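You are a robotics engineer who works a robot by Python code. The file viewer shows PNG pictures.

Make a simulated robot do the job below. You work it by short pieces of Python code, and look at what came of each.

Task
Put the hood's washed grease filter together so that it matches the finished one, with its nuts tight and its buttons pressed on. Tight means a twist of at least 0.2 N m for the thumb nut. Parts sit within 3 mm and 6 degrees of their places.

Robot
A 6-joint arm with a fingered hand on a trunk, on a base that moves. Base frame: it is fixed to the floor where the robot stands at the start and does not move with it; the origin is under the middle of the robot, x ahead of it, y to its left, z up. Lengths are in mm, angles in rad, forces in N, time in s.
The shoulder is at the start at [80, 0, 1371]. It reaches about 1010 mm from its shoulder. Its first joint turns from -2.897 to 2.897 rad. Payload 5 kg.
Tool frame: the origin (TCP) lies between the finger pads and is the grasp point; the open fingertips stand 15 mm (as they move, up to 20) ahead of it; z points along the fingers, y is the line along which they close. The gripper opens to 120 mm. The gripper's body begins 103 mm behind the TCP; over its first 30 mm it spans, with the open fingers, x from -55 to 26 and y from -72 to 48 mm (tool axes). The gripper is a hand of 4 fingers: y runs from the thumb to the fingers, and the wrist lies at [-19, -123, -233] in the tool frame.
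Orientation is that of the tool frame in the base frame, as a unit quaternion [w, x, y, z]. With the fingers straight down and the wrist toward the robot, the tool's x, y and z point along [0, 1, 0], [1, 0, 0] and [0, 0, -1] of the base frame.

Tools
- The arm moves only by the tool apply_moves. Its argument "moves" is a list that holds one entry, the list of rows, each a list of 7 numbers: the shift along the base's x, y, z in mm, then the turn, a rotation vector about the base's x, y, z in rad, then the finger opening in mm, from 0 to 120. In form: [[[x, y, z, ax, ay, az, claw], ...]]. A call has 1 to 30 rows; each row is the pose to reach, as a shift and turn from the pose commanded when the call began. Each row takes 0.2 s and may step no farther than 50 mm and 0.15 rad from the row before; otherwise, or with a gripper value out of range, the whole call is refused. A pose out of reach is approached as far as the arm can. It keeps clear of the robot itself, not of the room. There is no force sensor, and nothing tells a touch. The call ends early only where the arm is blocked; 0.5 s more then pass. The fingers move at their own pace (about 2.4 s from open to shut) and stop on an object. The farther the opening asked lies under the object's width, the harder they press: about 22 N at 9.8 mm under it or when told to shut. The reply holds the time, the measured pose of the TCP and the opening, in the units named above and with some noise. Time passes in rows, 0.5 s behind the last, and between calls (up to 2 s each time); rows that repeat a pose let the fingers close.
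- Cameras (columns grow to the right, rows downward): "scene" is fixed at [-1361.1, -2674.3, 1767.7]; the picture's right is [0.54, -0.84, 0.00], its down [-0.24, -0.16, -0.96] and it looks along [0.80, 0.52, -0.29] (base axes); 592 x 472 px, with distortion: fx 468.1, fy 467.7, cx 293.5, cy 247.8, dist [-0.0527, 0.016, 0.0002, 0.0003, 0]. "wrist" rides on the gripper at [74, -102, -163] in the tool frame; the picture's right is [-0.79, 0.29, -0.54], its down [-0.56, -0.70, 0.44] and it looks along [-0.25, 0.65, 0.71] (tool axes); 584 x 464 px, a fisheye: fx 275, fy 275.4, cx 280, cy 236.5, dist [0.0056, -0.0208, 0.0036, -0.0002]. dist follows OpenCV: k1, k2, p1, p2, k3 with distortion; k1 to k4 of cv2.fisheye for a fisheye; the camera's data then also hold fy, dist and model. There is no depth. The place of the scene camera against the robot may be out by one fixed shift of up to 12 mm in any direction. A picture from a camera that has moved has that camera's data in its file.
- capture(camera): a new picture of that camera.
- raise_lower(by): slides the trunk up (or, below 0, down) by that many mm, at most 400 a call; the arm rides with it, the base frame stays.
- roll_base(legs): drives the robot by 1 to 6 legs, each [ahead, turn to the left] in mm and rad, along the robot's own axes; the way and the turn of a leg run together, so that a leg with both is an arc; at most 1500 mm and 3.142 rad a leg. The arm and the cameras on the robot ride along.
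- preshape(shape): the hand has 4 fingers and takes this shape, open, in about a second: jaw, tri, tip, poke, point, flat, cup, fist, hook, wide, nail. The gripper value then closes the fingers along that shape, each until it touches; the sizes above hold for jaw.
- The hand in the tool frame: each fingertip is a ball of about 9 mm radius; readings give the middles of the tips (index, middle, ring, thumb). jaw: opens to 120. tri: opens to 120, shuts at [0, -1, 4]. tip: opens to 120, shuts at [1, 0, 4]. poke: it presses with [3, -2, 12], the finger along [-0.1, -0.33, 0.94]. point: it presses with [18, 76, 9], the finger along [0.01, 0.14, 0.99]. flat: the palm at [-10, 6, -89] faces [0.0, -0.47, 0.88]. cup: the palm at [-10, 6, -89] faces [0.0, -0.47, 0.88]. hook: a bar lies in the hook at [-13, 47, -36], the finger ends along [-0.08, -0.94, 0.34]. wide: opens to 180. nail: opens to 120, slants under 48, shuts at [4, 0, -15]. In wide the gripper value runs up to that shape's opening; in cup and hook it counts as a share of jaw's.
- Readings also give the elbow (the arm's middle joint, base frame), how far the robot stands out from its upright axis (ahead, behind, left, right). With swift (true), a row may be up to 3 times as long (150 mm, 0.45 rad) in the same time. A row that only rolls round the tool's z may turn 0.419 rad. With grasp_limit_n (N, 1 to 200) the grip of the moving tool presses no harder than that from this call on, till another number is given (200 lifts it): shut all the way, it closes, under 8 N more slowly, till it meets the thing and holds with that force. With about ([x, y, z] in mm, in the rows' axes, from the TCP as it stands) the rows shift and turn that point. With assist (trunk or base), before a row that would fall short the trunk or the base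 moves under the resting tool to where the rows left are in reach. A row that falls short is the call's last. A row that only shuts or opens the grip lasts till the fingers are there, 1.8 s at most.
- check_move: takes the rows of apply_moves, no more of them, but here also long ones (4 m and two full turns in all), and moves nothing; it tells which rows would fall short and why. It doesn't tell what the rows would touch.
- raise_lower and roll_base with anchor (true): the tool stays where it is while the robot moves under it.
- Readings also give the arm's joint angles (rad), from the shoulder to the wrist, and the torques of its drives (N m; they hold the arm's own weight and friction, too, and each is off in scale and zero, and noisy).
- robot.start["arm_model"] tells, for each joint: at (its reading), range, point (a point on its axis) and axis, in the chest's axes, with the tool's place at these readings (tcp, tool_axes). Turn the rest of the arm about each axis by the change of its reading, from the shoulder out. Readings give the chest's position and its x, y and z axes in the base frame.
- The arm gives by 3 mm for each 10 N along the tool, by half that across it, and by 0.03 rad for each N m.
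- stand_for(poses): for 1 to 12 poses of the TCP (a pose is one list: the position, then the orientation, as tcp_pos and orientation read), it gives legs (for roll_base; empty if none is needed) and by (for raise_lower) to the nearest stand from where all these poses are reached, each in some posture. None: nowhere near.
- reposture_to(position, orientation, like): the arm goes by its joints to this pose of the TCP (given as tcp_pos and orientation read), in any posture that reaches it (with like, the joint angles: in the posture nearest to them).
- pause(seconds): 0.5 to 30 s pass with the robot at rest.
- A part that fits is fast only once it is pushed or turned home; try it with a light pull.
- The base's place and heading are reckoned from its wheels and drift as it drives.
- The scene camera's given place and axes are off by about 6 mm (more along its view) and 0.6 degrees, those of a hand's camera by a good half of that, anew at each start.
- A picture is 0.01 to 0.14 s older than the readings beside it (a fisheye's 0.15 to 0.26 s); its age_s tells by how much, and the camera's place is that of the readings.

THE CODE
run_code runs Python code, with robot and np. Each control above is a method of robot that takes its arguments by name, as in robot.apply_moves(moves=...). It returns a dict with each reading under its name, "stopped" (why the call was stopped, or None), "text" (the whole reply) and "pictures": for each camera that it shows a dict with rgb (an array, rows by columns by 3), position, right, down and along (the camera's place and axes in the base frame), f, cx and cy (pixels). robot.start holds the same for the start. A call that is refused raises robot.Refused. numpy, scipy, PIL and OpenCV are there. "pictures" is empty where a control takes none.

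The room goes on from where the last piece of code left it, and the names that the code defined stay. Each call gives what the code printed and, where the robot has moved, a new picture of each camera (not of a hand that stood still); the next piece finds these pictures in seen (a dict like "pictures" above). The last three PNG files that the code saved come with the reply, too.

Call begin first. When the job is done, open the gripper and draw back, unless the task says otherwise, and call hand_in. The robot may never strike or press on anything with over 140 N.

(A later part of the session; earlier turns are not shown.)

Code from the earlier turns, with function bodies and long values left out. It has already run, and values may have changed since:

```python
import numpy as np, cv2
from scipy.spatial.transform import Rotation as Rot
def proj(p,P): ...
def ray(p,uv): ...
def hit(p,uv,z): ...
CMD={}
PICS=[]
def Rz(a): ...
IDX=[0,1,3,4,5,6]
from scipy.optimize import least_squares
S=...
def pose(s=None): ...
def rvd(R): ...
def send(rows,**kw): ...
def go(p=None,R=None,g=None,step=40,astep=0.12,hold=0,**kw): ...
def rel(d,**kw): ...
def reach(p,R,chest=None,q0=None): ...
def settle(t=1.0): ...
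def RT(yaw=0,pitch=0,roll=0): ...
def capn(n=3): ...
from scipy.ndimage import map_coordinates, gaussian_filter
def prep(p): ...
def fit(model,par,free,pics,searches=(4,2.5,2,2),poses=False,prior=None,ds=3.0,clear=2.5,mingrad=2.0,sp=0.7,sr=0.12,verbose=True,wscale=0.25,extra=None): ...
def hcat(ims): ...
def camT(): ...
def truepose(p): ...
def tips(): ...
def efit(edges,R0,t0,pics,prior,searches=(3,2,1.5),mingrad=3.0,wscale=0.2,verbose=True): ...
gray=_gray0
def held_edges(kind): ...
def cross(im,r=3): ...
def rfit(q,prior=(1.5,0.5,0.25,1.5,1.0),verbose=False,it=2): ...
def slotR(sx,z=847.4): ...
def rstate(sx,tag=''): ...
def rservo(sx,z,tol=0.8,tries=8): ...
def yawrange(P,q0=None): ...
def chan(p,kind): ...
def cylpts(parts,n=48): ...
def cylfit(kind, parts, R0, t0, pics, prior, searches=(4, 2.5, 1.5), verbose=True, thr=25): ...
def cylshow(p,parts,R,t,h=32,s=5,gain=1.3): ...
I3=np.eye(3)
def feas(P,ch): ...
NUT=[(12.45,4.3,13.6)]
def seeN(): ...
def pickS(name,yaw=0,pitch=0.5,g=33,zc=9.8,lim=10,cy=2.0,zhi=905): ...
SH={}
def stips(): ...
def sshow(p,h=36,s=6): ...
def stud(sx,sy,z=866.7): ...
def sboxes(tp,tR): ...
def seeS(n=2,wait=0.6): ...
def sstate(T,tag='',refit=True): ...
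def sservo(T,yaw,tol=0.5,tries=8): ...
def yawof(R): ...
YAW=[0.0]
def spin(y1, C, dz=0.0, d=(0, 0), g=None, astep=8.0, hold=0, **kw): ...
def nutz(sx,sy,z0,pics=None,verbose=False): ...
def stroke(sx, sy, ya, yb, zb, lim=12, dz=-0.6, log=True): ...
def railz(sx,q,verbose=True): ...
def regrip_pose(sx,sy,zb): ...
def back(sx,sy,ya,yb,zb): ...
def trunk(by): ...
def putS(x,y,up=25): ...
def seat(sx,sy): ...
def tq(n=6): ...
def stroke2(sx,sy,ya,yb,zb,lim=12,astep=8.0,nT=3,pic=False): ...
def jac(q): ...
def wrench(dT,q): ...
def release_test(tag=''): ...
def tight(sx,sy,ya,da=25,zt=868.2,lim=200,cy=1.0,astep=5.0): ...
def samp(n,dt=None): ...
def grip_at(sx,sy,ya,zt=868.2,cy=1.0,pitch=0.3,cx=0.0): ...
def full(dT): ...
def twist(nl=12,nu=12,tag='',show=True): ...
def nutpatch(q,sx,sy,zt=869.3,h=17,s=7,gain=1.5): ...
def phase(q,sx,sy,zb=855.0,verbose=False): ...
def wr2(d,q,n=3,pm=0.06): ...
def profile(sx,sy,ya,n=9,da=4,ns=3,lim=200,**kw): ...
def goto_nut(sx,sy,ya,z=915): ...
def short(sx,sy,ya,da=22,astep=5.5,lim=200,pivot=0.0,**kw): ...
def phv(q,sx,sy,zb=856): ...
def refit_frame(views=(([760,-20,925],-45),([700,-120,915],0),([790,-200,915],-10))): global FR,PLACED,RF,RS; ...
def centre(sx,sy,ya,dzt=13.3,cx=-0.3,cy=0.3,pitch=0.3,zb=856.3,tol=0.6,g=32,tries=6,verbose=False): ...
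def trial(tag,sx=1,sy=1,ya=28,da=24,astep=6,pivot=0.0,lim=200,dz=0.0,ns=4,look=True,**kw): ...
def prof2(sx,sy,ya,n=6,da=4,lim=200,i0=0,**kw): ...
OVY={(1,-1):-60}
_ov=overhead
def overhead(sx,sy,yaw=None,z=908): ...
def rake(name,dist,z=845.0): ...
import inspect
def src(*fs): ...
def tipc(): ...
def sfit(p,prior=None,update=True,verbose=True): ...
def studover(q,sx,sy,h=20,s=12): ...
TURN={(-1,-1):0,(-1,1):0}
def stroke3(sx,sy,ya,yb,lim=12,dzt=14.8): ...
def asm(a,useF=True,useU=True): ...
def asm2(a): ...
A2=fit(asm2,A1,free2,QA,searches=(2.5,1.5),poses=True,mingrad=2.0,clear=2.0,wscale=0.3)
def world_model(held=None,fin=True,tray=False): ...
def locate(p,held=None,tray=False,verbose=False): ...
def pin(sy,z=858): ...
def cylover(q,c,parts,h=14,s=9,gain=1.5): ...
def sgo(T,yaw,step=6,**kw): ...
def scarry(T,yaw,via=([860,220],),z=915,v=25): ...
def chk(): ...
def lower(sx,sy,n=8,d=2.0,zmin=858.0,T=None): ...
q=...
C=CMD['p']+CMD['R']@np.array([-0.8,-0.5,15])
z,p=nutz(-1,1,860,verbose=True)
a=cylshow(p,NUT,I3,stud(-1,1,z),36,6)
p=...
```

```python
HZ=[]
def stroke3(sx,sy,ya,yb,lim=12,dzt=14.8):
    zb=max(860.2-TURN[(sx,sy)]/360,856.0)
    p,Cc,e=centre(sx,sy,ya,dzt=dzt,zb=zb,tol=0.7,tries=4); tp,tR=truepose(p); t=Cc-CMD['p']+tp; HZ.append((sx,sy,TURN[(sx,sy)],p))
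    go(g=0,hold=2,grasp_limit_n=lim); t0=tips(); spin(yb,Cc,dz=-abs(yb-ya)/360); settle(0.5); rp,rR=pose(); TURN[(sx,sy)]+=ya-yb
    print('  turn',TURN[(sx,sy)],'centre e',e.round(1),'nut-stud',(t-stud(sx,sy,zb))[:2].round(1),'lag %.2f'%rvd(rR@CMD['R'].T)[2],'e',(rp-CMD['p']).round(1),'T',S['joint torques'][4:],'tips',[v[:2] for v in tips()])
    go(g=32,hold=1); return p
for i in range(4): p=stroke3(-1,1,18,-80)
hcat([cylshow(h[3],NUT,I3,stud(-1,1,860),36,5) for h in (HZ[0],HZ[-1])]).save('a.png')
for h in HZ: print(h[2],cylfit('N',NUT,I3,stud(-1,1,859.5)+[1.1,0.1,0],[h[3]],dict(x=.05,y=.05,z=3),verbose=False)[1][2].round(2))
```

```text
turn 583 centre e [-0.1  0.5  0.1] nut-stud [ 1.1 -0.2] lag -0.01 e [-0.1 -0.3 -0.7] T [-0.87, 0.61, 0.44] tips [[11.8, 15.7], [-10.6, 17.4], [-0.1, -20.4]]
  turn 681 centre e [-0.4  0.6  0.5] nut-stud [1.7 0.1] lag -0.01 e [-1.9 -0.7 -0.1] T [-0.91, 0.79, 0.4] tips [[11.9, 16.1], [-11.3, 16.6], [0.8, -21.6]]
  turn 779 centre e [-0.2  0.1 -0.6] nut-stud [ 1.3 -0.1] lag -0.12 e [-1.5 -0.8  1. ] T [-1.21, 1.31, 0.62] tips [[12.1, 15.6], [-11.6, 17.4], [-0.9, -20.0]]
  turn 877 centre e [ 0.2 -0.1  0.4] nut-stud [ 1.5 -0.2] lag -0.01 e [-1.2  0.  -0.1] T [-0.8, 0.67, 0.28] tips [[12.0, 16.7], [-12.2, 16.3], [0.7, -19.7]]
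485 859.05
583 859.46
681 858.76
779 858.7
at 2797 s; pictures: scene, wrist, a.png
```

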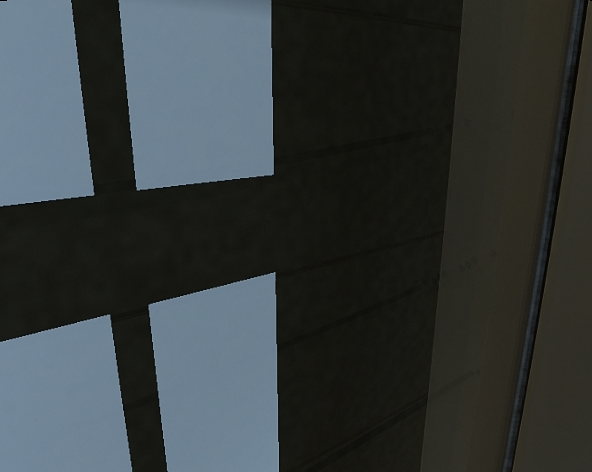

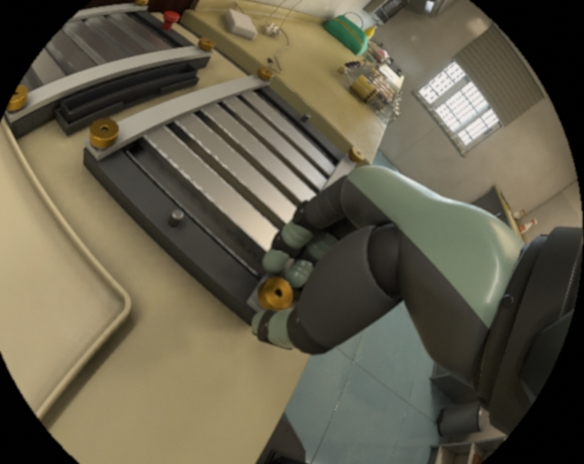

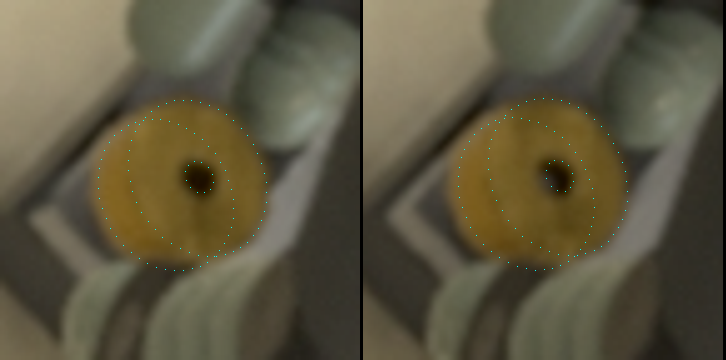

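```python
for i in range(4): p=stroke3(-1,1,18,-80)
for h in HZ[-4:]: print(h[2],cylfit('N',NUT,I3,stud(-1,1,858)+[1.1,0.1,0],[h[3]],dict(x=.05,y=.05,z=3),verbose=False)[1][2].round(2))
a=cylshow(p,NUT,I3,stud(-1,1,857),36,5)
rel([0,0,12],step=4); go(CMD['p']*[1,1,0]+[0,0,905],step=12); spin(0,CMD['p'])
for i in range(5): p=stroke3(-1,-1,22,-122)
for h in HZ[-5:]: print(h[2],cylfit('N',NUT,I3,stud(-1,-1,858)+[0.5,0.5,0],[h[3]],dict(x=.05,y=.05,z=3),verbose=False)[1][2].round(2))
hcat([a,cylshow(HZ[-5][3],NUT,I3,stud(-1,-1,858.7),36,5),cylshow(p,NUT,I3,stud(-1,-1,857),36,5)]).save('a.png')
```

```text
turn 975 centre e [-0.3 -0.4  0.3] nut-stud [ 1.4 -0.3] lag -0.01 e [-0.7 -0.5 -0.2] T [-0.92, 0.55, 0.3] tips [[11.2, 17.2], [-12.5, 17.4], [-0.1, -20.8]]
  turn 1073 centre e [-0.7  0.1  0.2] nut-stud [ 1.6 -0.2] lag -0.01 e [ 0.5 -0.1 -0.4] T [-0.51, 0.57, 0.38] tips [[12.2, 16.6], [-11.3, 17.6], [-0.3, -19.9]]
  turn 1171 centre e [0.1 0.2 0. ] nut-stud [ 1.4 -0.3] lag -0.24 e [-1.9 -1.4  0.4] T [-0.39, 1.0, 0.5] tips [[11.6, 15.7], [-11.9, 15.2], [0.4, -21.1]]
  turn 1269 centre e [-0.1 -0.3 -1. ] nut-stud [ 1.1 -0.3] lag -0.01 e [-1.3 -0.2  0.1] T [-0.5, 0.7, 0.56] tips [[12.4, 16.4], [-12.5, 17.7], [0.2, -20.6]]
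877 858.19
975 858.37
1073 857.75
1171 857.12
  turn 696 centre e [ 0.3 -0.5  0.4] nut-stud [-0.4  2.7] lag 0.12 e [-0.9  0.7  1.2] T [-1.09, -0.17, 0.25] tips [[11.5, 18.4], [-11.1, 18.4], [0.1, -20.1]]
  turn 840 centre e [ 0.5  0.1 -0.3] nut-stud [-0.5  2.4] lag -0.03 e [ 0.9  1.  -0.9] T [-1.38, 0.44, 0.34] tips [[11.8, 16.2], [-11.6, 16.2], [-0.3, -19.9]]
  turn 984 centre e [ 0.1 -0.4 -0.1] nut-stud [-0.2  2.7] lag 0.23 e [ 0.2  0.6 -0.8] T [-1.36, -0.09, 0.38] tips [[10.7, 17.0], [-11.9, 17.5], [0.1, -19.9]]
  turn 1128 centre e [ 0.1 -0.6  0.3] nut-stud [-0.3  2.5] lag -0.18 e [-0.2 -1.   0.1] T [-1.56, 0.46, 0.48] tips [[12.6, 17.5], [-11.1, 15.8], [-0.2, -20.2]]
  turn 1272 centre e [-0.4 -0.1 -0.2] nut-stud [-0.2  2.6] lag 0.07 e [ 1.3 -0.5  0.1] T [-1.03, 0.23, 0.27] tips [[11.5, 17.4], [-11.1, 17.4], [-0.9, -19.7]]
552 855.85
696 855.68
840 855.46
984 854.92
1128 854.72
at 2924 s; pictures: scene, wrist, a.png
```

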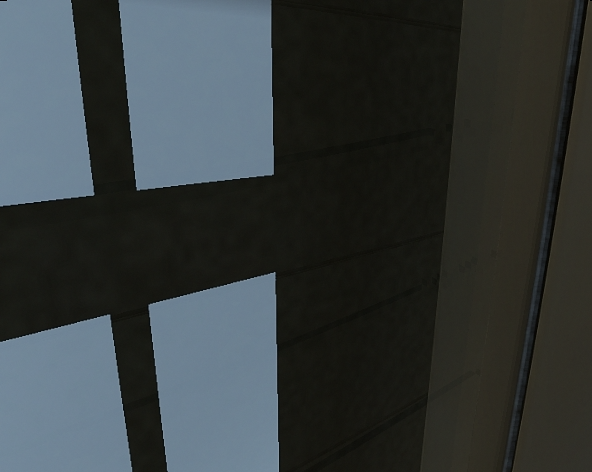

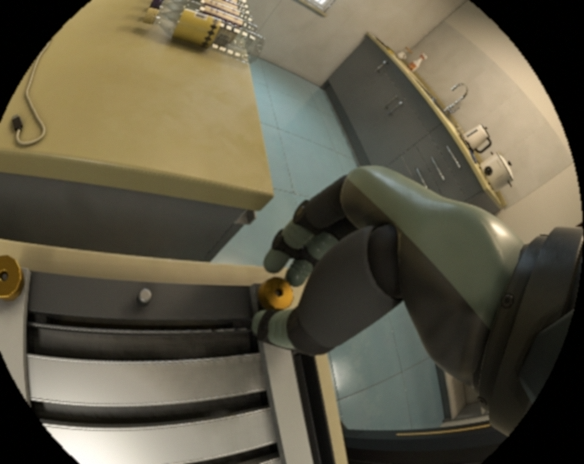

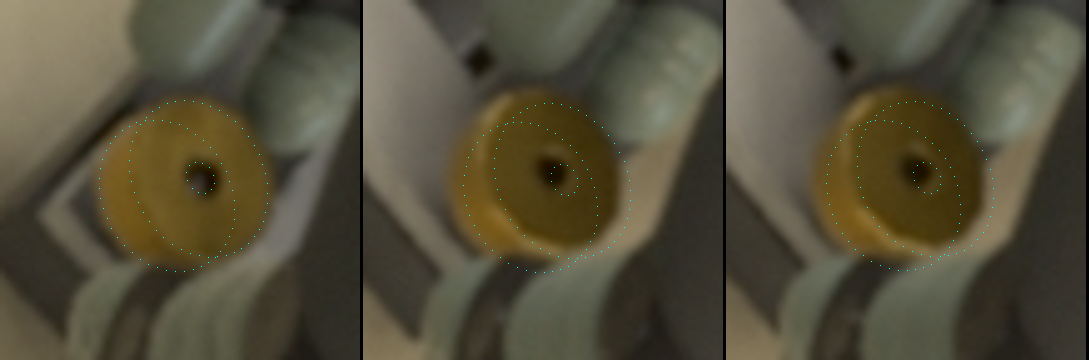

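```python
def hop(yaw):
    if CMD['g']<31: go(g=32,hold=1)
    rel([0,0,12],step=4); go(CMD['p']*[1,1,0]+[0,0,905],step=12); spin(yaw,CMD['p'])
def rz2(q):
    R_,t_=efit(held_edges('R'),Rz(A2['na']),np.array([A2['nx'],A2['ny'],848]),[q],dict(x=0.5,y=0.5,a=0.2,z=2,rx=1.5),searches=(5,3,2,1.5),verbose=False); return [round(float((t_+R_@[0,146*s,0])[2]),1) for s in (1,-1)]
p=stroke3(-1,-1,22,-118); print(rz2(p))
hop(0)
p=stroke3(-1,1,18,-55); print(rz2(p)); p=stroke3(-1,1,18,-55); print(rz2(p)); p=stroke3(-1,1,18,-42); print(rz2(p))
hop(10)
p=stroke3(-1,-1,22,-43); print(rz2(p))
```

```text
turn 1412 centre e [0.  0.  0.3] nut-stud [-0.3  2.5] lag 0.02 e [0.6 0.3 0.2] T [-1.27, 0.53, 0.39] tips [[10.9, 17.1], [-11.3, 16.9], [-0.1, -19.1]]
[848.0, 847.5]
  turn 1342 centre e [0.2 0.7 0.2] nut-stud [ 1.8 -0.1] lag -0.43 e [-1.3 -0.3  0.8] T [-0.05, 1.37, 0.54] tips [[10.3, 14.9], [-11.0, 15.0], [-1.2, -21.4]]
[847.8, 848.4]
  turn 1415 centre e [0.  0.3 0.1] nut-stud [ 1.7 -0.1] lag -0.20 e [-0.8  0.4 -0.3] T [-0.23, 1.53, 0.6] tips [[12.0, 15.6], [-11.7, 16.0], [-0.8, -20.2]]
[847.9, 848.4]
  turn 1475 centre e [ 0.2 -0.3 -0.2] nut-stud [ 1.6 -0.3] lag -0.16 e [-1.9 -0.9 -0.7] T [0.52, 1.34, 0.5] tips [[12.0, 16.6], [-11.6, 15.9], [-0.1, -20.6]]
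[847.6, 848.4]
  turn 1477 centre e [ 0.4  0.2 -0.3] nut-stud [-0.3  2.5] lag 0.03 e [ 0.2 -0.5 -1.1] T [-0.02, 1.12, 0.3] tips [[12.2, 17.0], [-12.1, 16.7], [0.0, -21.5]]
[848.0, 847.6]
at 2992 s; pictures: scene, wrist
```

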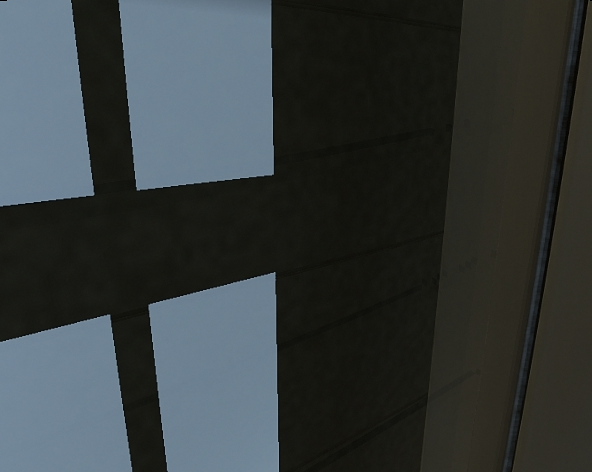

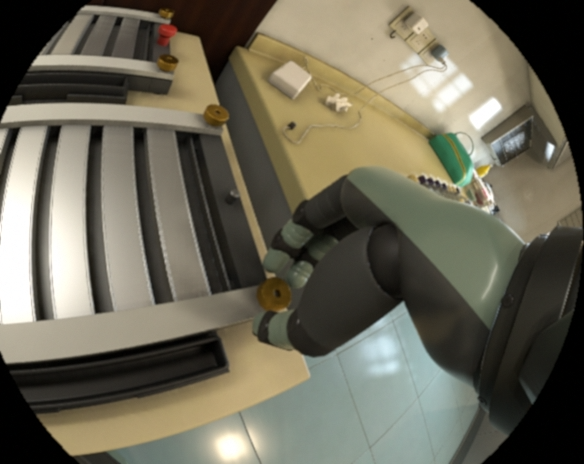

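```python
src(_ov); print(OVY)
for s in ((-1,-1),(-1,1)):
    for y in (20,10,0,-20,-40):
        R=RT(y,0); P=stud(*s,0)-R@np.array([74,-102,0])*[1,1,0]+[0,0,908]; r=reach(P,R); print(s,y,P.round(0),r['margin'],r['err'],r['q'][1])
```

```text
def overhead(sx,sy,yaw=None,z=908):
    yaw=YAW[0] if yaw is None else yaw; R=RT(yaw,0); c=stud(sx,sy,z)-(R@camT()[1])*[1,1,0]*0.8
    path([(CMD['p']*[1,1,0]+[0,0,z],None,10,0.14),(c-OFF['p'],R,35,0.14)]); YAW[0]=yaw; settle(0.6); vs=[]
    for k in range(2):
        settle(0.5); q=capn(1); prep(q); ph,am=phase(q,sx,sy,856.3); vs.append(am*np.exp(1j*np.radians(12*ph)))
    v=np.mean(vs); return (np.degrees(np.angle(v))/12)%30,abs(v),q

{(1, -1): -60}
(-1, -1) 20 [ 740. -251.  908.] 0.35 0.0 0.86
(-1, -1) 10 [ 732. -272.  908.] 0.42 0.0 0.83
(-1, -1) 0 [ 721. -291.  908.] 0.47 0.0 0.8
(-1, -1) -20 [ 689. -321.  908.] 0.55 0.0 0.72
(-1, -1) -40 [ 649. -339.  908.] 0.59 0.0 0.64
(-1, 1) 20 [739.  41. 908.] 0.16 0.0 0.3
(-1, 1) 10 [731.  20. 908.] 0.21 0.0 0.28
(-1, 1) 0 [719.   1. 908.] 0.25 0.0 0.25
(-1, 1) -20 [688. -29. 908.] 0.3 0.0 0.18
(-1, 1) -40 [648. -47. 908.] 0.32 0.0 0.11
at 2992 s; pictures: none, as the robot has not moved
```

```python
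a,am,q=overhead(-1,-1,10); print('start angle',round(a,1),round(am,2))
print('right'); r=prof2(-1,-1,10,n=8,da=6,dzt=15.2)
a,am,q=overhead(-1,1,10); print('start angle',round(a,1),round(am,2))
print('left'); r=prof2(-1,1,10,n=8,da=6,dzt=15.2)
```

```text
start angle 21.8 0.19
right
  twist [0.08, 0.05, 0.05, 0.04, 0.05, 0.11, 0.09, 0.06] |F| [3.0, 3.0, 4.0, 4.0, 3.0, 4.0, 3.0, 3.0]  tips [[11.1, 17.0], [-11.1, 16.6], [0.2, -19.6]] angle after 7.9 (0.13)
start angle 18.3 0.12
left
  twist [-0.03, -0.0, 0.0, 0.09, 0.03, 0.06, 0.05, 0.14] |F| [1.0, 3.0, 2.0, 1.0, 2.0, 2.0, 3.0, 4.0]  tips [[10.7, 15.7], [-11.4, 16.4], [-1.2, -20.0]] angle after 9.0 (0.13)
at 3062 s; pictures: scene, wrist
```

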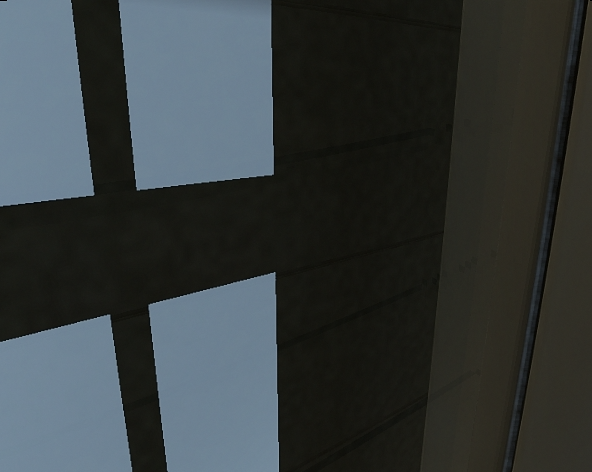

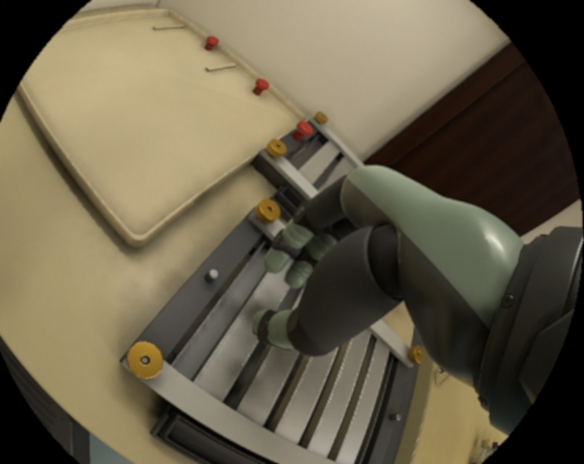

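```python
for k in range(2):
    print('right'); r=prof2(-1,-1,10,n=7,da=6,dzt=15.2)
    print('left'); r=prof2(-1,1,10,n=7,da=6,dzt=15.2)
```

```text
right
  twist [0.0, 0.09, 0.04, 0.18, 0.16, 0.08, 0.15] |F| [1.0, 3.0, 4.0, 3.0, 3.0, 3.0, 3.0]  tips [[11.0, 17.4], [-12.2, 17.2], [-0.2, -18.7]] angle after 16.1 (0.11)
left
  twist [-0.02, 0.06, 0.05, 0.14, 0.02, 0.09, 0.09] |F| [1.0, 1.0, 1.0, 1.0, 1.0, 0.0, 2.0]  tips [[13.0, 15.5], [-11.7, 16.9], [0.4, -20.0]] angle after 9.9 (0.15)
right
  twist [0.03, 0.07, 0.17, 0.19, 0.22, 0.15, 0.16] |F| [1.0, 1.0, 1.0, 1.0, 2.0, 1.0, 0.0]  tips [[11.3, 16.5], [-11.0, 16.0], [-0.1, -19.8]] angle after 19.4 (0.16)
left
  twist [-0.02, 0.02, 0.1, 0.09, 0.12, 0.16, 0.15] |F| [2.0, 2.0, 2.0, 3.0, 4.0, 3.0, 4.0]  tips [[10.9, 15.3], [-11.0, 14.9], [-0.1, -20.5]] angle after 18.7 (0.16)
at 3183 s; pictures: scene, wrist
```

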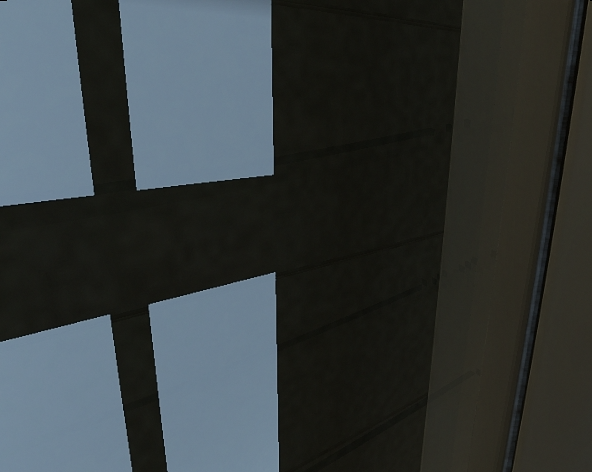

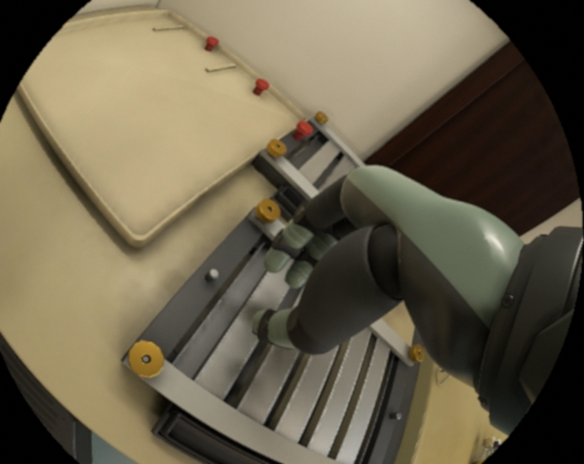

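```python
for k in range(2):
    print('right'); r=prof2(-1,-1,10,n=8,da=6,dzt=15.2)
    print('left'); r=prof2(-1,1,10,n=8,da=6,dzt=15.2)
```

```text
right
  twist [0.11, 0.09, 0.21, 0.19] |F| [2.0, 3.0, 4.0, 3.0] slip tips [[10.7, 12.3], [-12.1, 16.9], [14.9, -10.5]] angle after 12.4 (0.07)
left
  twist [0.12, 0.2, 0.2, 0.18, 0.15, 0.12, 0.23, 0.17] |F| [2.0, 1.0, 0.0, 2.0, 1.0, 1.0, 1.0, 2.0]  tips [[11.4, 14.4], [-10.7, 16.2], [-1.6, -20.1]] angle after 15.4 (0.12)
right
  twist [0.07, 0.05, 0.15, 0.17, 0.32, 0.07] |F| [1.0, 2.0, 2.0, 1.0, 1.0, 11.0] slip tips [[10.6, 9.9], [-10.7, 15.1], [14.1, 1.7]] angle after 4.4 (0.10)
left
  twist [0.04, 0.1, 0.2, 0.19, 0.28, 0.16, 0.16, 0.2] |F| [1.0, 3.0, 2.0, 0.0, 2.0, 1.0, 1.0, 3.0]  tips [[12.0, 15.1], [-11.5, 16.6], [3.0, -19.5]] angle after 29.9 (0.19)
at 3302 s; pictures: scene, wrist
```

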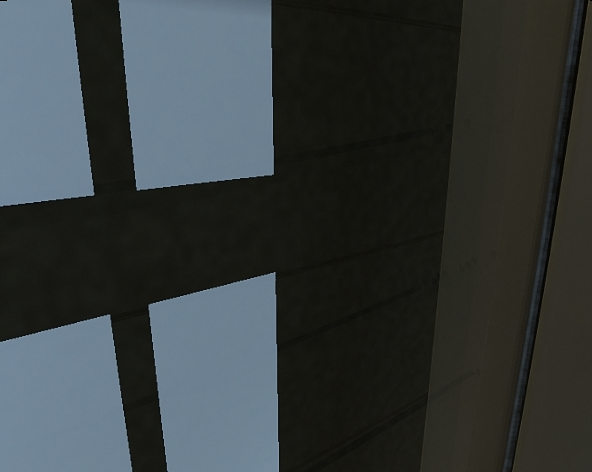

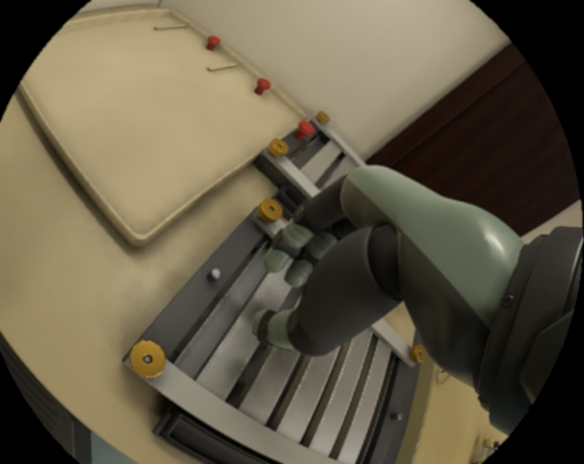

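```python
def prof3(sx,sy,ya,turn=18,N=16,lim=200,astep=6,ov=True,**kw):
    p,Cc,e=centre(sx,sy,ya,**kw); go(g=0,hold=3,grasp_limit_n=lim); t0=tips(); g0=S['finger_gap']
    spin(ya-turn,Cc,astep=astep); T=np.vstack([np.array(S['joint torques'])[IDX],samp(N-1,0.5)[0]]); t1=tips(); q=np.array(S['joint angles']); rp,rR=pose(); lag=rvd(rR@CMD['R'].T)
    go(g=32,hold=1); B=samp(N,0.5)[0].mean(0); rp2,rR2=pose()
    w,sd=wr2(T.mean(0)-B,q,N); W=[wr2(T[i:i+4].mean(0)-B,q,4)[0][5] for i in range(0,N,4)]
    a=overhead(sx,sy,ya)[:2] if ov else (0,0)
    print('  e',e.round(1),'wrench',w.round(2),'sd %.3f'%sd,'series',np.round(W,2),'dT',(T.mean(0)-B).round(2),'\n     tips',t0,'->',t1,'spring',rvd(rR@rR2.T).round(2),'angle %.1f (%.2f)'%tuple(a)); return w
w=prof3(-1,1,10,turn=18,dzt=15.2)
w=prof3(-1,1,10,turn=30,dzt=15.2)
```

```text
e [-0.2 -0.6  0.1] wrench [-3.28  2.89 -1.85  0.03 -0.02  0.1 ] sd 0.038 series [ 0.18  0.2   0.06 -0.07] dT [ 0.73  2.81  0.92 -0.45  1.16 -0.  ] 
     tips [[10.1, 17.2, 5.0], [-10.8, 16.9, 4.0], [-0.1, -18.9, 3.2]] -> [[10.9, 14.6, 3.6], [-12.5, 18.6, 3.5], [1.2, -19.2, 3.1]] spring [ 0.16  0.02 -0.31] angle 0.6 (0.17)
  e [-0.5  0.  -0.1] wrench [-1.07  1.67 -0.05  0.01 -0.01  0.18] sd 0.037 series [0.13 0.2  0.19 0.17] dT [ 0.4   0.94  0.1  -0.31  0.47  0.12] 
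     tips [[11.1, 17.1, 4.1], [-11.9, 16.0, 3.5], [-0.1, -19.9, 2.9]] -> [[10.7, 16.1, 4.2], [-11.0, 17.5, 3.4], [1.5, -18.7, 2.8]] spring [-0.08 -0.08  0.1 ] angle 29.8 (0.20)
at 3361 s; pictures: scene, wrist
```

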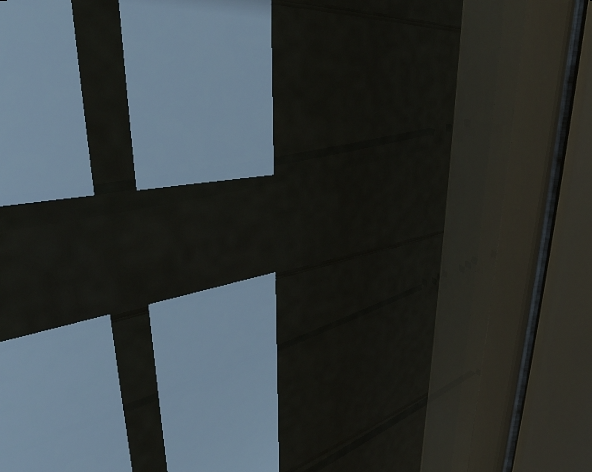

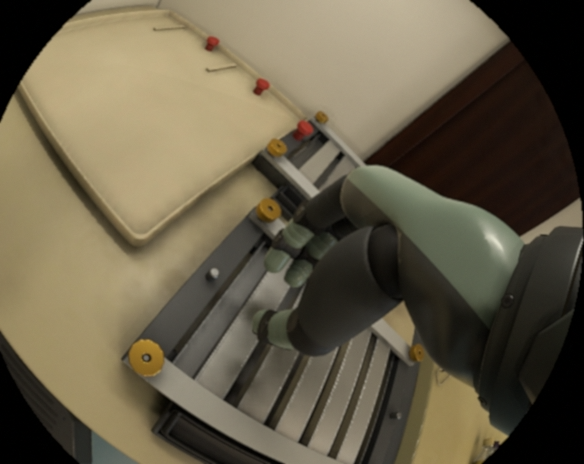

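```python
def spring(tag=''):
    a,tp1,tR1=seeS(n=2,wait=0.5); go(g=32,hold=1); b,tp2,tR2=seeS(n=2,wait=0.6)
    r=rvd(tR1@tR2.T); print('  %s spring mm'%tag,(tp1-tp2).round(2),'deg',r.round(3),'-> twist %.2f'%(np.radians(r[2])/0.03),a['n'],b['n']); return r,tp1-tp2
# control in free air
p,Cc,e=centre(-1,1,10,dzt=15.2)
for k in range(2): go(g=38,hold=1); spring('free')
go(g=0,hold=3,grasp_limit_n=200); spring('grip only')
for k in range(3):
    p,Cc,e=centre(-1,1,10,dzt=15.2); go(g=0,hold=3,grasp_limit_n=200); spin(10-18,Cc,astep=6); print(tips()); spring('turned 18')
```

```text
free spring mm [ 0.01  0.   -0.  ] deg [-0.    -0.    -0.001] -> twist -0.00 847 847
  free spring mm [-0.01  0.01  0.  ] deg [-0.001 -0.002  0.   ] -> twist 0.00 846 848
  grip only spring mm [-0.48  0.11 -0.32] deg [ 0.032 -0.004  0.021] -> twist 0.01 851 850
[[12.4, 14.9, 4.2], [-12.3, 16.3, 4.2], [-5.1, -18.4, 3.0]]
  turned 18 spring mm [-0.34  1.45 -0.75] deg [ 0.101 -0.013  0.376] -> twist 0.22 656 660
[[11.2, 14.9, 3.9], [-12.5, 16.2, 4.5], [-5.7, -19.0, 2.2]]
  turned 18 spring mm [-0.81  0.85  0.13] deg [-0.042 -0.025  0.461] -> twist 0.27 655 651
[[11.5, 15.4, 3.6], [-10.3, 17.0, 5.6], [-4.4, -19.6, 3.2]]
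  turned 18 spring mm [-0.37  0.81 -0.62] deg [ 0.036 -0.08   0.319] -> twist 0.19 652 653
at 3405 s; pictures: scene, wrist
```

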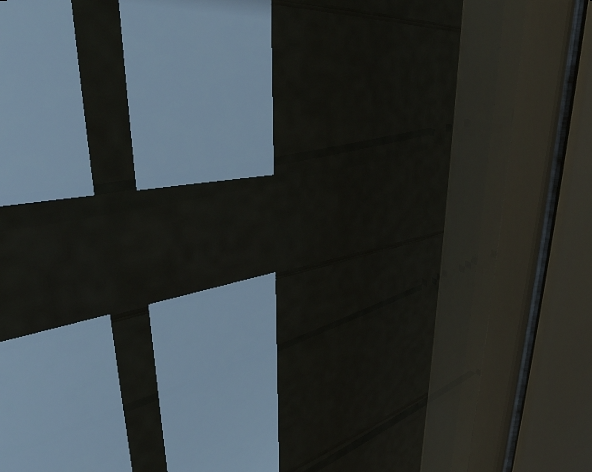

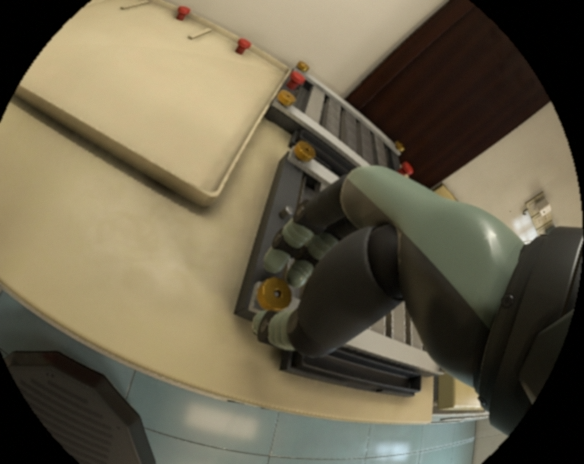

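```python
def quick(sx,sy,ya,turn=20,astep=10,lim=200,**kw):
    p,Cc,e=centre(sx,sy,ya,**kw); go(g=0,hold=2,grasp_limit_n=lim); t0=tips(); spin(ya-turn,Cc,astep=astep); t1=tips()
    a,tp1,tR1=seeS(n=1,wait=0) if False else seeQ(); go(g=32,hold=1); b,tp2,tR2=seeS(n=1,wait=0.5); r=rvd(tR1@tR2.T); tw=np.radians(r[2])/0.03
    print('  e',e.round(1),'twist %.2f'%tw,'mm',(tp1-tp2).round(1),'tips',[v[:2] for v in t1],'z',[v[2] for v in t1]); return tw
def seeQ():
    p=capn(1); prep(p); tp,tR=locate(p); p['n']=len(fit.last[3][0]); return p,tp,tR
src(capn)
print('angle %.1f (%.2f)'%overhead(-1,1,10)[:2])
for k in range(3): quick(-1,1,10,20,10,dzt=15.2)
print('angle %.1f (%.2f)'%overhead(-1,1,10)[:2])
```

```text
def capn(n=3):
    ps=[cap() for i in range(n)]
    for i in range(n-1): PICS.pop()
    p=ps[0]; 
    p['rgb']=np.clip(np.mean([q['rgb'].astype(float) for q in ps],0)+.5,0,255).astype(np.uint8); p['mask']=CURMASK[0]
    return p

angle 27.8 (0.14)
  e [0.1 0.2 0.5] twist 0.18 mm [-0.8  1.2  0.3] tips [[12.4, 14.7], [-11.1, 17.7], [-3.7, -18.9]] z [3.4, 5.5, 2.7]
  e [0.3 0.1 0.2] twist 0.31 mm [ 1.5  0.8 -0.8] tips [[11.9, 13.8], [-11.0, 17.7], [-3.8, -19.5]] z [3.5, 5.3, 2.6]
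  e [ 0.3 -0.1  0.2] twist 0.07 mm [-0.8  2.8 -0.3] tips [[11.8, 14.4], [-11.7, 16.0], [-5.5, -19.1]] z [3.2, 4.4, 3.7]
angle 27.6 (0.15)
at 3438 s; pictures: scene, wrist
```

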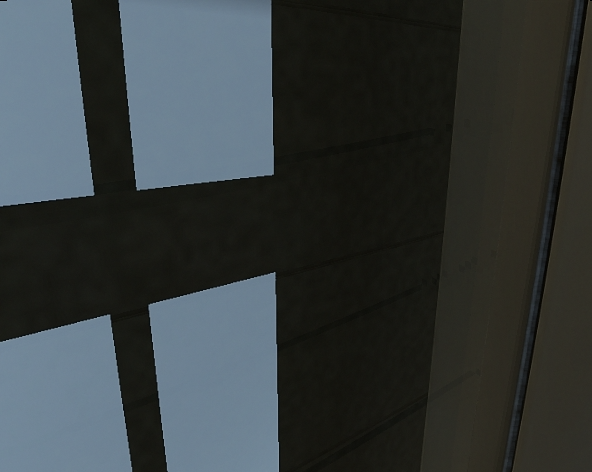

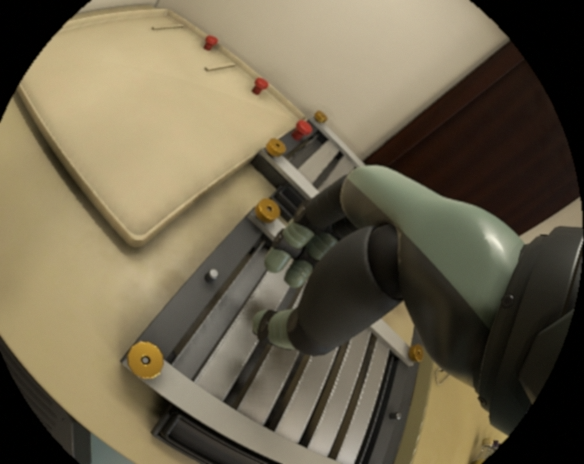

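```python
import types
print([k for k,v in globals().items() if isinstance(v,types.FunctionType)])
q=PICS[-1]; print(q.keys()); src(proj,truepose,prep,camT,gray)
```

```text
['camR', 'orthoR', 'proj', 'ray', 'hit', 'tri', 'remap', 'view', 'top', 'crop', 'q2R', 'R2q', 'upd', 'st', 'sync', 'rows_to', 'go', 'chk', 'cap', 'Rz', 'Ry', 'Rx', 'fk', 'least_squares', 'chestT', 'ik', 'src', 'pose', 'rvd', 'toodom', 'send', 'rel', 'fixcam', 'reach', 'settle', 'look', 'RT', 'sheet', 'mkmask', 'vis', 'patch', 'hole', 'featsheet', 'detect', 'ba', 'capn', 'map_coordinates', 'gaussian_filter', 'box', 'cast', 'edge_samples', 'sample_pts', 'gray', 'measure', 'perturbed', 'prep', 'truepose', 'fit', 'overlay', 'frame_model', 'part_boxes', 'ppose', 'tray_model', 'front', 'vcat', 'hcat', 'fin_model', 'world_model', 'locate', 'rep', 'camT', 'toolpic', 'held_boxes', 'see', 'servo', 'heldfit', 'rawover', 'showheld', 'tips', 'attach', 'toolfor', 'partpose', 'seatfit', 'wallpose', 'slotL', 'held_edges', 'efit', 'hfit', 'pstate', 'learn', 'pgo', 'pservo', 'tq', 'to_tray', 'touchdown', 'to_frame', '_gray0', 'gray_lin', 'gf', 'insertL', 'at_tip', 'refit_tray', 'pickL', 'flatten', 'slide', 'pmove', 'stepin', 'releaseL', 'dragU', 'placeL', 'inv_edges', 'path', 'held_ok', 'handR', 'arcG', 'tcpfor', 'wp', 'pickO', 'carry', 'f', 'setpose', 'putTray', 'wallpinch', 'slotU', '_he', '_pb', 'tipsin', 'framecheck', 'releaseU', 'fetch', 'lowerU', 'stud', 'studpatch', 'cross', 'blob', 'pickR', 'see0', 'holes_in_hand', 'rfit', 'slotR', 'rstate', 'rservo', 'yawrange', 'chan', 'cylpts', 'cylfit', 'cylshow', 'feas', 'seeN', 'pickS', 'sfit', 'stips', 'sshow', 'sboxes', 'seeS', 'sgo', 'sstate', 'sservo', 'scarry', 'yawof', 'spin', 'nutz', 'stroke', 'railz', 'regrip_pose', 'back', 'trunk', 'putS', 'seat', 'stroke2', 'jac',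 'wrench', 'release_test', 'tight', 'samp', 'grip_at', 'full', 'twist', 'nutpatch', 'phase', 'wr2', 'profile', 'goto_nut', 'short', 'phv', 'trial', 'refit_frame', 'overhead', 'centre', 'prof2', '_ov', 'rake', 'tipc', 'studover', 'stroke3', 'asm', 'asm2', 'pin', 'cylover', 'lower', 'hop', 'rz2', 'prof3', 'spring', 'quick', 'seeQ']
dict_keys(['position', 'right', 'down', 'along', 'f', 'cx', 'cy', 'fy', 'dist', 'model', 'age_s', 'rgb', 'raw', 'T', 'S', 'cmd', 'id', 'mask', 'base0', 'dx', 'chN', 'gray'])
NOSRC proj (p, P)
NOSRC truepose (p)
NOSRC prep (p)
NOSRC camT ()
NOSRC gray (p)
at 3438 s; pictures: none, as the robot has not moved
```

```python
import cv2
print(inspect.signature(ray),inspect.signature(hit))
KF=np.array([[275,0,280],[0,275.4,236.5],[0,0,1.]]); DF=np.array([0.0056,-0.0208,0.0036,-0.0002])
def unproj(p,uv):
    x=(uv[:,0]-280)/275; y=(uv[:,1]-236.5)/275.4; td=np.hypot(x,y); th=td.copy()
    for i in range(8): th=td/(1+DF[0]*th**2+DF[1]*th**4+DF[2]*th**6+DF[3]*th**8)
    s=np.sin(th)/np.maximum(td,1e-9); return np.c_[x*s,y*s,np.cos(th)]@np.array([p['right'],p['down'],p['along']])
HM=np.zeros((464,584),np.uint8); cv2.fillPoly(HM,[np.array([[235,340],[240,255],[285,195],[340,155],[420,155],[540,215],[584,205],[584,464],[480,464],[440,385],[385,325],[320,375],[270,365]])],1)
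yy,xx=np.mgrid[:464,:584]; HM[np.hypot(xx-280,yy-236.5)>295]=1; HM[:6]=1; HM[-6:]=1; HM[:,:6]=1; HM[:,-6:]=1
def relmo(a,b,verbose=False):
    # motion of the tool in picture a relative to picture b (bench axes, about the TCP)
    ga,gb=[np.clip(255*(cv2.GaussianBlur(q['rgb'].astype(np.float32).mean(2),(0,0),0.8)/255)**0.7,0,255).astype(np.uint8) for q in (a,b)]
    u=cv2.goodFeaturesToTrack(gb,500,0.004,7,mask=1-HM,blockSize=7); v,st,err=cv2.calcOpticalFlowPyrLK(gb,ga,u,None,winSize=(13,13),maxLevel=2,criteria=(3,40,0.002)); u=u[st[:,0]==1,0].astype(float); v=v[st[:,0]==1,0].astype(float)
    c=np.array(b['position'],float); d=unproj(b,u); t=np.full(len(u),3000.)
    with np.errstate(all='ignore'):
        for ax,val in ((0,1160),(1,690),(2,0)):
            s=(val-c[ax])/d[:,ax]; t=np.where((s>0)&(s<t),s,t)
        s=(835-c[2])/d[:,2]; X=c+d*s[:,None]; on=(s>0)&(X[:,0]>535)&(X[:,0]<1160)&(X[:,1]>-245)&(X[:,1]<690); t=np.where(on,s,t)
    X=c+d*t[:,None]; mine=on&(abs(X[:,0]-705)<150)&(abs(X[:,1]+70)<190); X,u,v=X[~mine],u[~mine],v[~mine]; tp=truepose(b)[0]; base=proj(b,X)
    def res(x): return (proj(b,(X-tp-x[:3])@Rot.from_rotvec(np.radians(x[3:])).as_matrix()+tp)-base-(v-u)).ravel()
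    r=least_squares(res,np.zeros(6),loss='cauchy',f_scale=0.15); sd=np.sqrt(np.diag(np.linalg.inv(r.jac.T@r.jac)))*1.48*np.median(abs(r.fun))
    if verbose: print('   n',len(X),'mad %.2f'%(1.48*np.median(abs(r.fun))),'sd',sd.round(3))
    return r.x
def held(sx,sy,ya,turn=30,astep=5,sh=0.0,lim=200,push=0,nser=4,**kw):
    p,Cc,e=centre(sx,sy,ya,**kw); go(g=0,hold=2,grasp_limit_n=lim)
    if push: rel([0,0,-push],step=2)
    ex=(Rz(ya-turn/2)@[0,1,0])[:2]*sh; spin(ya-turn,Cc,astep=astep,d=ex); A=[];TP=[]
    for i in range(nser): settle(0.5); A.append(capn(1)); TP.append(tips())
    if push: rel([0,0,0.0])
    go(g=32,hold=1); settle(0.5); b=capn(2); X=np.array([relmo(a,b,verbose=(i==0 and VB[0])) for i,a in enumerate(A)]); Rt=RT(ya-turn,0)
    print('  e',e.round(1),'twist',(np.radians(X[:,5])/0.03).round(2),'give(tool) first',(X[0,:3]@Rt).round(1),'tilt',X[0,3:5].round(2),'\n     tips',TP[0],'->',TP[-1]); return X
VB=[True]
X=held(-1,1,10,turn=30,astep=5,dzt=15.2,nser=6); print('angle %.1f (%.2f)'%overhead(-1,1,10)[:2])
```

```text
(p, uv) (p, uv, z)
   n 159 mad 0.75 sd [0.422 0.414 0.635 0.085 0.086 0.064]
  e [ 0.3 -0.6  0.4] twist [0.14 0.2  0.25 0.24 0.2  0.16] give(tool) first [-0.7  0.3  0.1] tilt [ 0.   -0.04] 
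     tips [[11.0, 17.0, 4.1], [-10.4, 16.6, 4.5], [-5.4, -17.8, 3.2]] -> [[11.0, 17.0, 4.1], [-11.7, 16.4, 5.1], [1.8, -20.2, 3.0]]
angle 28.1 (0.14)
at 3454 s; pictures: scene, wrist
```

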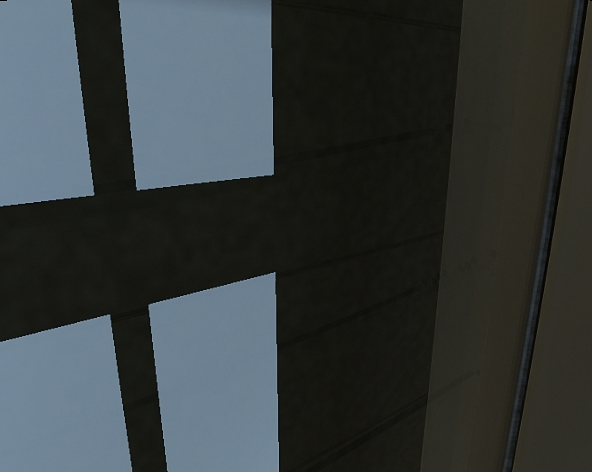

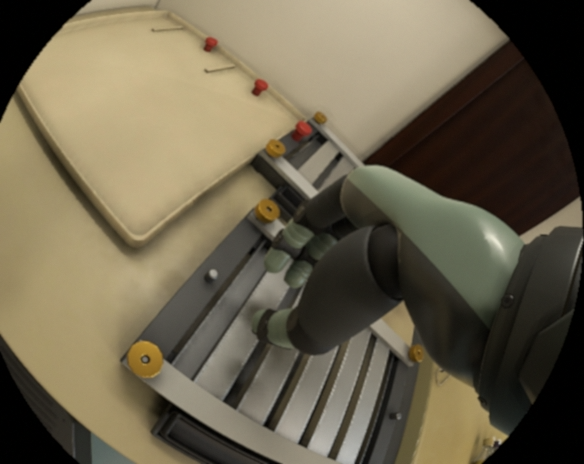

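```python
def hp(q):
    g=np.log(q['rgb'].astype(np.float32).mean(2)+8); return cv2.GaussianBlur(g,(0,0),1.2)-cv2.GaussianBlur(g,(0,0),5)
HM2=cv2.dilate(HM,np.ones((13,13),np.uint8))
def relmo(a,b,verbose=False,cache={}):
    if cache.get('id')!=b['id']:
        gb=hp(b); gy,gx=np.gradient(gb); m=(np.hypot(gx,gy)>0.006)&(HM2==0); v_,u_=np.nonzero(m); u=np.c_[u_,v_].astype(float)
        c=np.array(b['position'],float); d=unproj(b,u); t=np.full(len(u),3000.)
        with np.errstate(all='ignore'):
            for ax,val in ((0,1160),(1,690),(2,0)):
                s=(val-c[ax])/d[:,ax]; t=np.where((s>0)&(s<t),s,t)
            s=(835-c[2])/d[:,2]; X=c+d*s[:,None]; on=(s>0)&(X[:,0]>525)&(X[:,0]<1160)&(X[:,1]>-250)&(X[:,1]<690); t=np.where(on,s,t); side=(s>0)&(~on)&(X[:,0]>330)&(X[:,0]<1160)&(X[:,1]>-330)&(X[:,1]<690)
        X=c+d*t[:,None]; k=~(on&(abs(X[:,0]-705)<150)&(abs(X[:,1]+70)<190))&~side; X,u=X[k],u[k]; tp=truepose(b)[0]; base=proj(b,X)
        f=lambda x:proj(b,(X-tp-x[:3])@Rot.from_rotvec(np.radians(x[3:])).as_matrix()+tp)-base
        Jp=np.stack([f(np.eye(6)[i]*0.05)/0.05 for i in range(6)],-1); G=np.c_[gx[m][k],gy[m][k]]; cache.update(id=b['id'],u=u,Jp=Jp,J=np.einsum('ni,nij->nj',G,Jp),I=gb[m][k])
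    u,Jp,J,I=[cache[k] for k in('u','Jp','J','I')]; ga=hp(a); x=np.zeros(6)
    for it in range(25):
        w=u+Jp@x; r=map_coordinates(ga,[w[:,1],w[:,0]],order=1,mode='nearest')-I; s=1.48*np.median(abs(r)); W=1/(1+(r/(2.5*s))**2); H=J.T@(J*W[:,None]); dx=-np.linalg.solve(H,J.T@(r*W)); x+=dx
        if abs(dx).max()<5e-4: break
    if verbose: print('   n',len(u),'mad %.4f'%s,'sd',(3*s*np.sqrt(np.diag(np.linalg.inv(H)))).round(3),it)
    return x
L=PICS[-12:]; print([(q['id'],round(q['S']['time'],1),q['S']['finger_gap']) for q in L])
b=L[-3]
for a in L[-9:-3]: x=relmo(a,b,True); print(x.round(2),'twist %.2f'%(np.radians(x[5])/0.03),[v[:2] for v in a['S']['fingertips']] if 'fingertips' in a['S'] else '')
print(S.keys())
```

```text
[(959, 3437.1, 32.8), (960, 3437.6, 32.8), (961, 3441.5, 32.8), (962, 3445.5, 16.3), (963, 3446.0, 17.0), (964, 3446.5, 17.1), (965, 3447.1, 17.1), (966, 3447.6, 16.8), (967, 3448.1, 16.8), (968, 3450.1, 31.6), (969, 3453.5, 31.6), (970, 3454.0, 31.6)]
   n 47546 mad 0.0082 sd [0.007 0.013 0.017 0.003 0.003 0.002] 11
[ 0.08 -0.81 -0.26 -0.01 -0.09  0.26] twist 0.15 [[11.0, 17.0], [-10.4, 16.6], [-32.8, -5.1], [-5.4, -17.8]]
   n 47546 mad 0.0094 sd [0.008 0.015 0.02  0.003 0.003 0.002] 15
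[ 0.04 -0.35 -0.23  0.02 -0.08  0.33] twist 0.19 [[11.0, 17.0], [-11.7, 16.4], [-32.8, -5.1], [1.8, -19.1]]
   n 47546 mad 0.0090 sd [0.008 0.015 0.019 0.003 0.003 0.002] 17
[ 0.09 -0.1  -0.3  -0.   -0.06  0.41] twist 0.24 [[11.0, 17.0], [-11.7, 16.4], [-32.8, -5.1], [1.8, -19.1]]
   n 47546 mad 0.0093 sd [0.008 0.015 0.019 0.003 0.003 0.002] 16
[ 0.13  0.03 -0.3   0.   -0.06  0.4 ] twist 0.23 [[11.0, 17.0], [-11.7, 16.4], [-32.8, -5.1], [1.8, -19.1]]
   n 47546 mad 0.0088 sd [0.008 0.014 0.019 0.003 0.003 0.002] 16
[ 0.13  0.07 -0.28 -0.02 -0.06  0.34] twist 0.20 [[11.0, 17.0], [-11.7, 16.4], [-32.8, -5.1], [1.8, -20.2]]
   n 47546 mad 0.0082 sd [0.007 0.013 0.016 0.003 0.002 0.001] 11
[ 0.23  0.14 -0.21 -0.01 -0.04  0.27] twist 0.16 [[11.0, 17.0], [-11.7, 16.4], [-32.8, -5.1], [1.8, -20.2]]
dict_keys(['stopped', 'time', 'tcp_pos', 'orientation', 'finger_gap', 'shape', 'fingertips', 'joint angles', 'joint torques', 'elbow', 'trunk travel left (down, up)', 'robot x, y, heading', 'stands out', 'chest position', 'chest axes', 'arm_model', 'out of reach, approached as far as the arm can', "joints allow a turn about the tool's z of", 'taken', 'text'])
at 3454 s; pictures: none, as the robot has not moved
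```

```python
def cone(sx,sy,ya,turn=30,astep=5,dzt=22.5,push=10,nser=4,sh=0.0):
    p,Cc,e=centre(sx,sy,ya,dzt=dzt); go(g=0,hold=3,grasp_limit_n=6); t0=tips(); z0=pose()[0][2]; T0=np.array(S['joint torques'])
    rel([0,0,-push],step=2.0,grasp_limit_n=200); settle(0.5); t1=tips(); z1=pose()[0][2]; print('  tips',t0,'->',t1,'sank %.1f of %.1f'%(z0-z1,push),'dT',(np.array(S['joint torques'])-T0).round(1))
    if turn:
        spin(ya-turn,Cc,astep=astep,d=(Rz(ya-turn/2)@[0,1,0])[:2]*sh); A=[];TP=[]
        for i in range(nser): settle(0.5); A.append(capn(1)); TP.append(tips())
        print('  after',TP[0],'->',TP[-1],'z',round(z0-pose()[0][2],1))
        rel([0,0,push],step=3); go(g=32,hold=1); settle(1.0); b=capn(2); X=np.array([relmo(a,b) for a in A]); print('  twist',(np.radians(X[:,5])/0.03).round(2),'give',X[:,:3].mean(0).round(1),'tilt',X[:,3:5].mean(0).round(2))
    else: rel([0,0,push],step=3); go(g=32,hold=1)
cone(-1,1,10,turn=0,push=8)
```

```text
tips [[11.3, 13.9, 3.9], [-11.4, 16.1, 5.0], [0.4, -17.2, 3.4]] -> [[10.7, 15.3, 4.2], [-11.5, 15.1, 4.5], [0.4, -17.2, 3.4]] sank 1.0 of 8.0 dT [ 0.5 -5.1 -0.7 -5.  -1.4 -0.8 -0.1]
at 3463 s; pictures: scene, wrist
```

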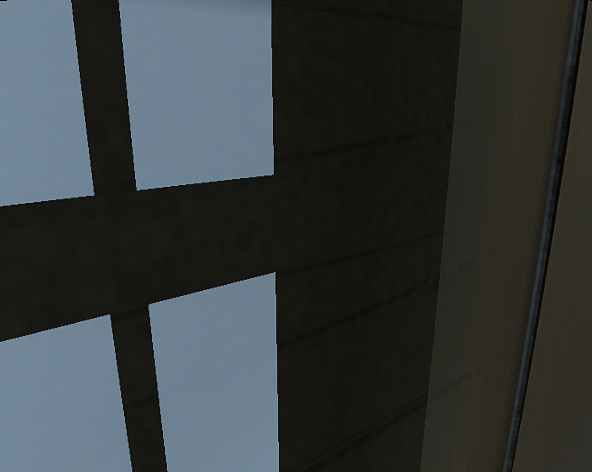

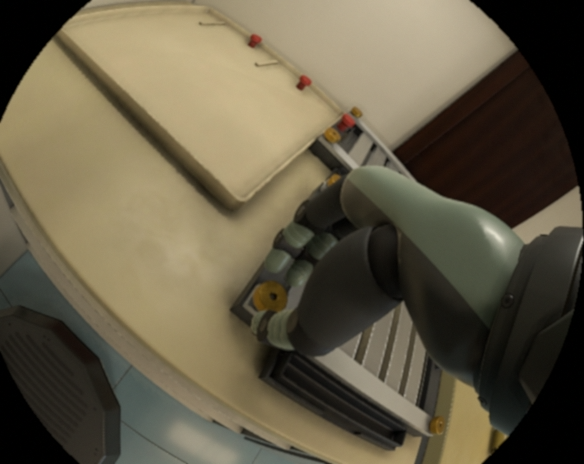

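```python
cone(-1,1,10,turn=30,push=12); print('angle %.1f (%.2f)'%overhead(-1,1,10)[:2])
```

```text
tips [[10.2, 15.2, 4.0], [-10.8, 15.7, 4.4], [0.9, -18.0, 3.0]] -> [[11.5, 16.1, 5.1], [-11.7, 15.9, 3.9], [0.2, -21.2, 2.9]] sank 7.5 of 12.0 dT [ 0.4 -4.2  1.1 -1.9 -0.4 -0.4 -0.2]
  after [[12.2, 14.8, 4.4], [-12.1, 16.2, 3.9], [0.4, -19.3, 3.3]] -> [[12.2, 14.8, 4.4], [-12.1, 16.2, 3.9], [0.4, -19.3, 3.3]] z 9.3
  twist [0.23 0.21 0.21 0.21] give [ 0.8  1.  -9.5] tilt [ 0.04 -0.08]
angle 26.8 (0.22)
at 3478 s; pictures: scene, wrist
```

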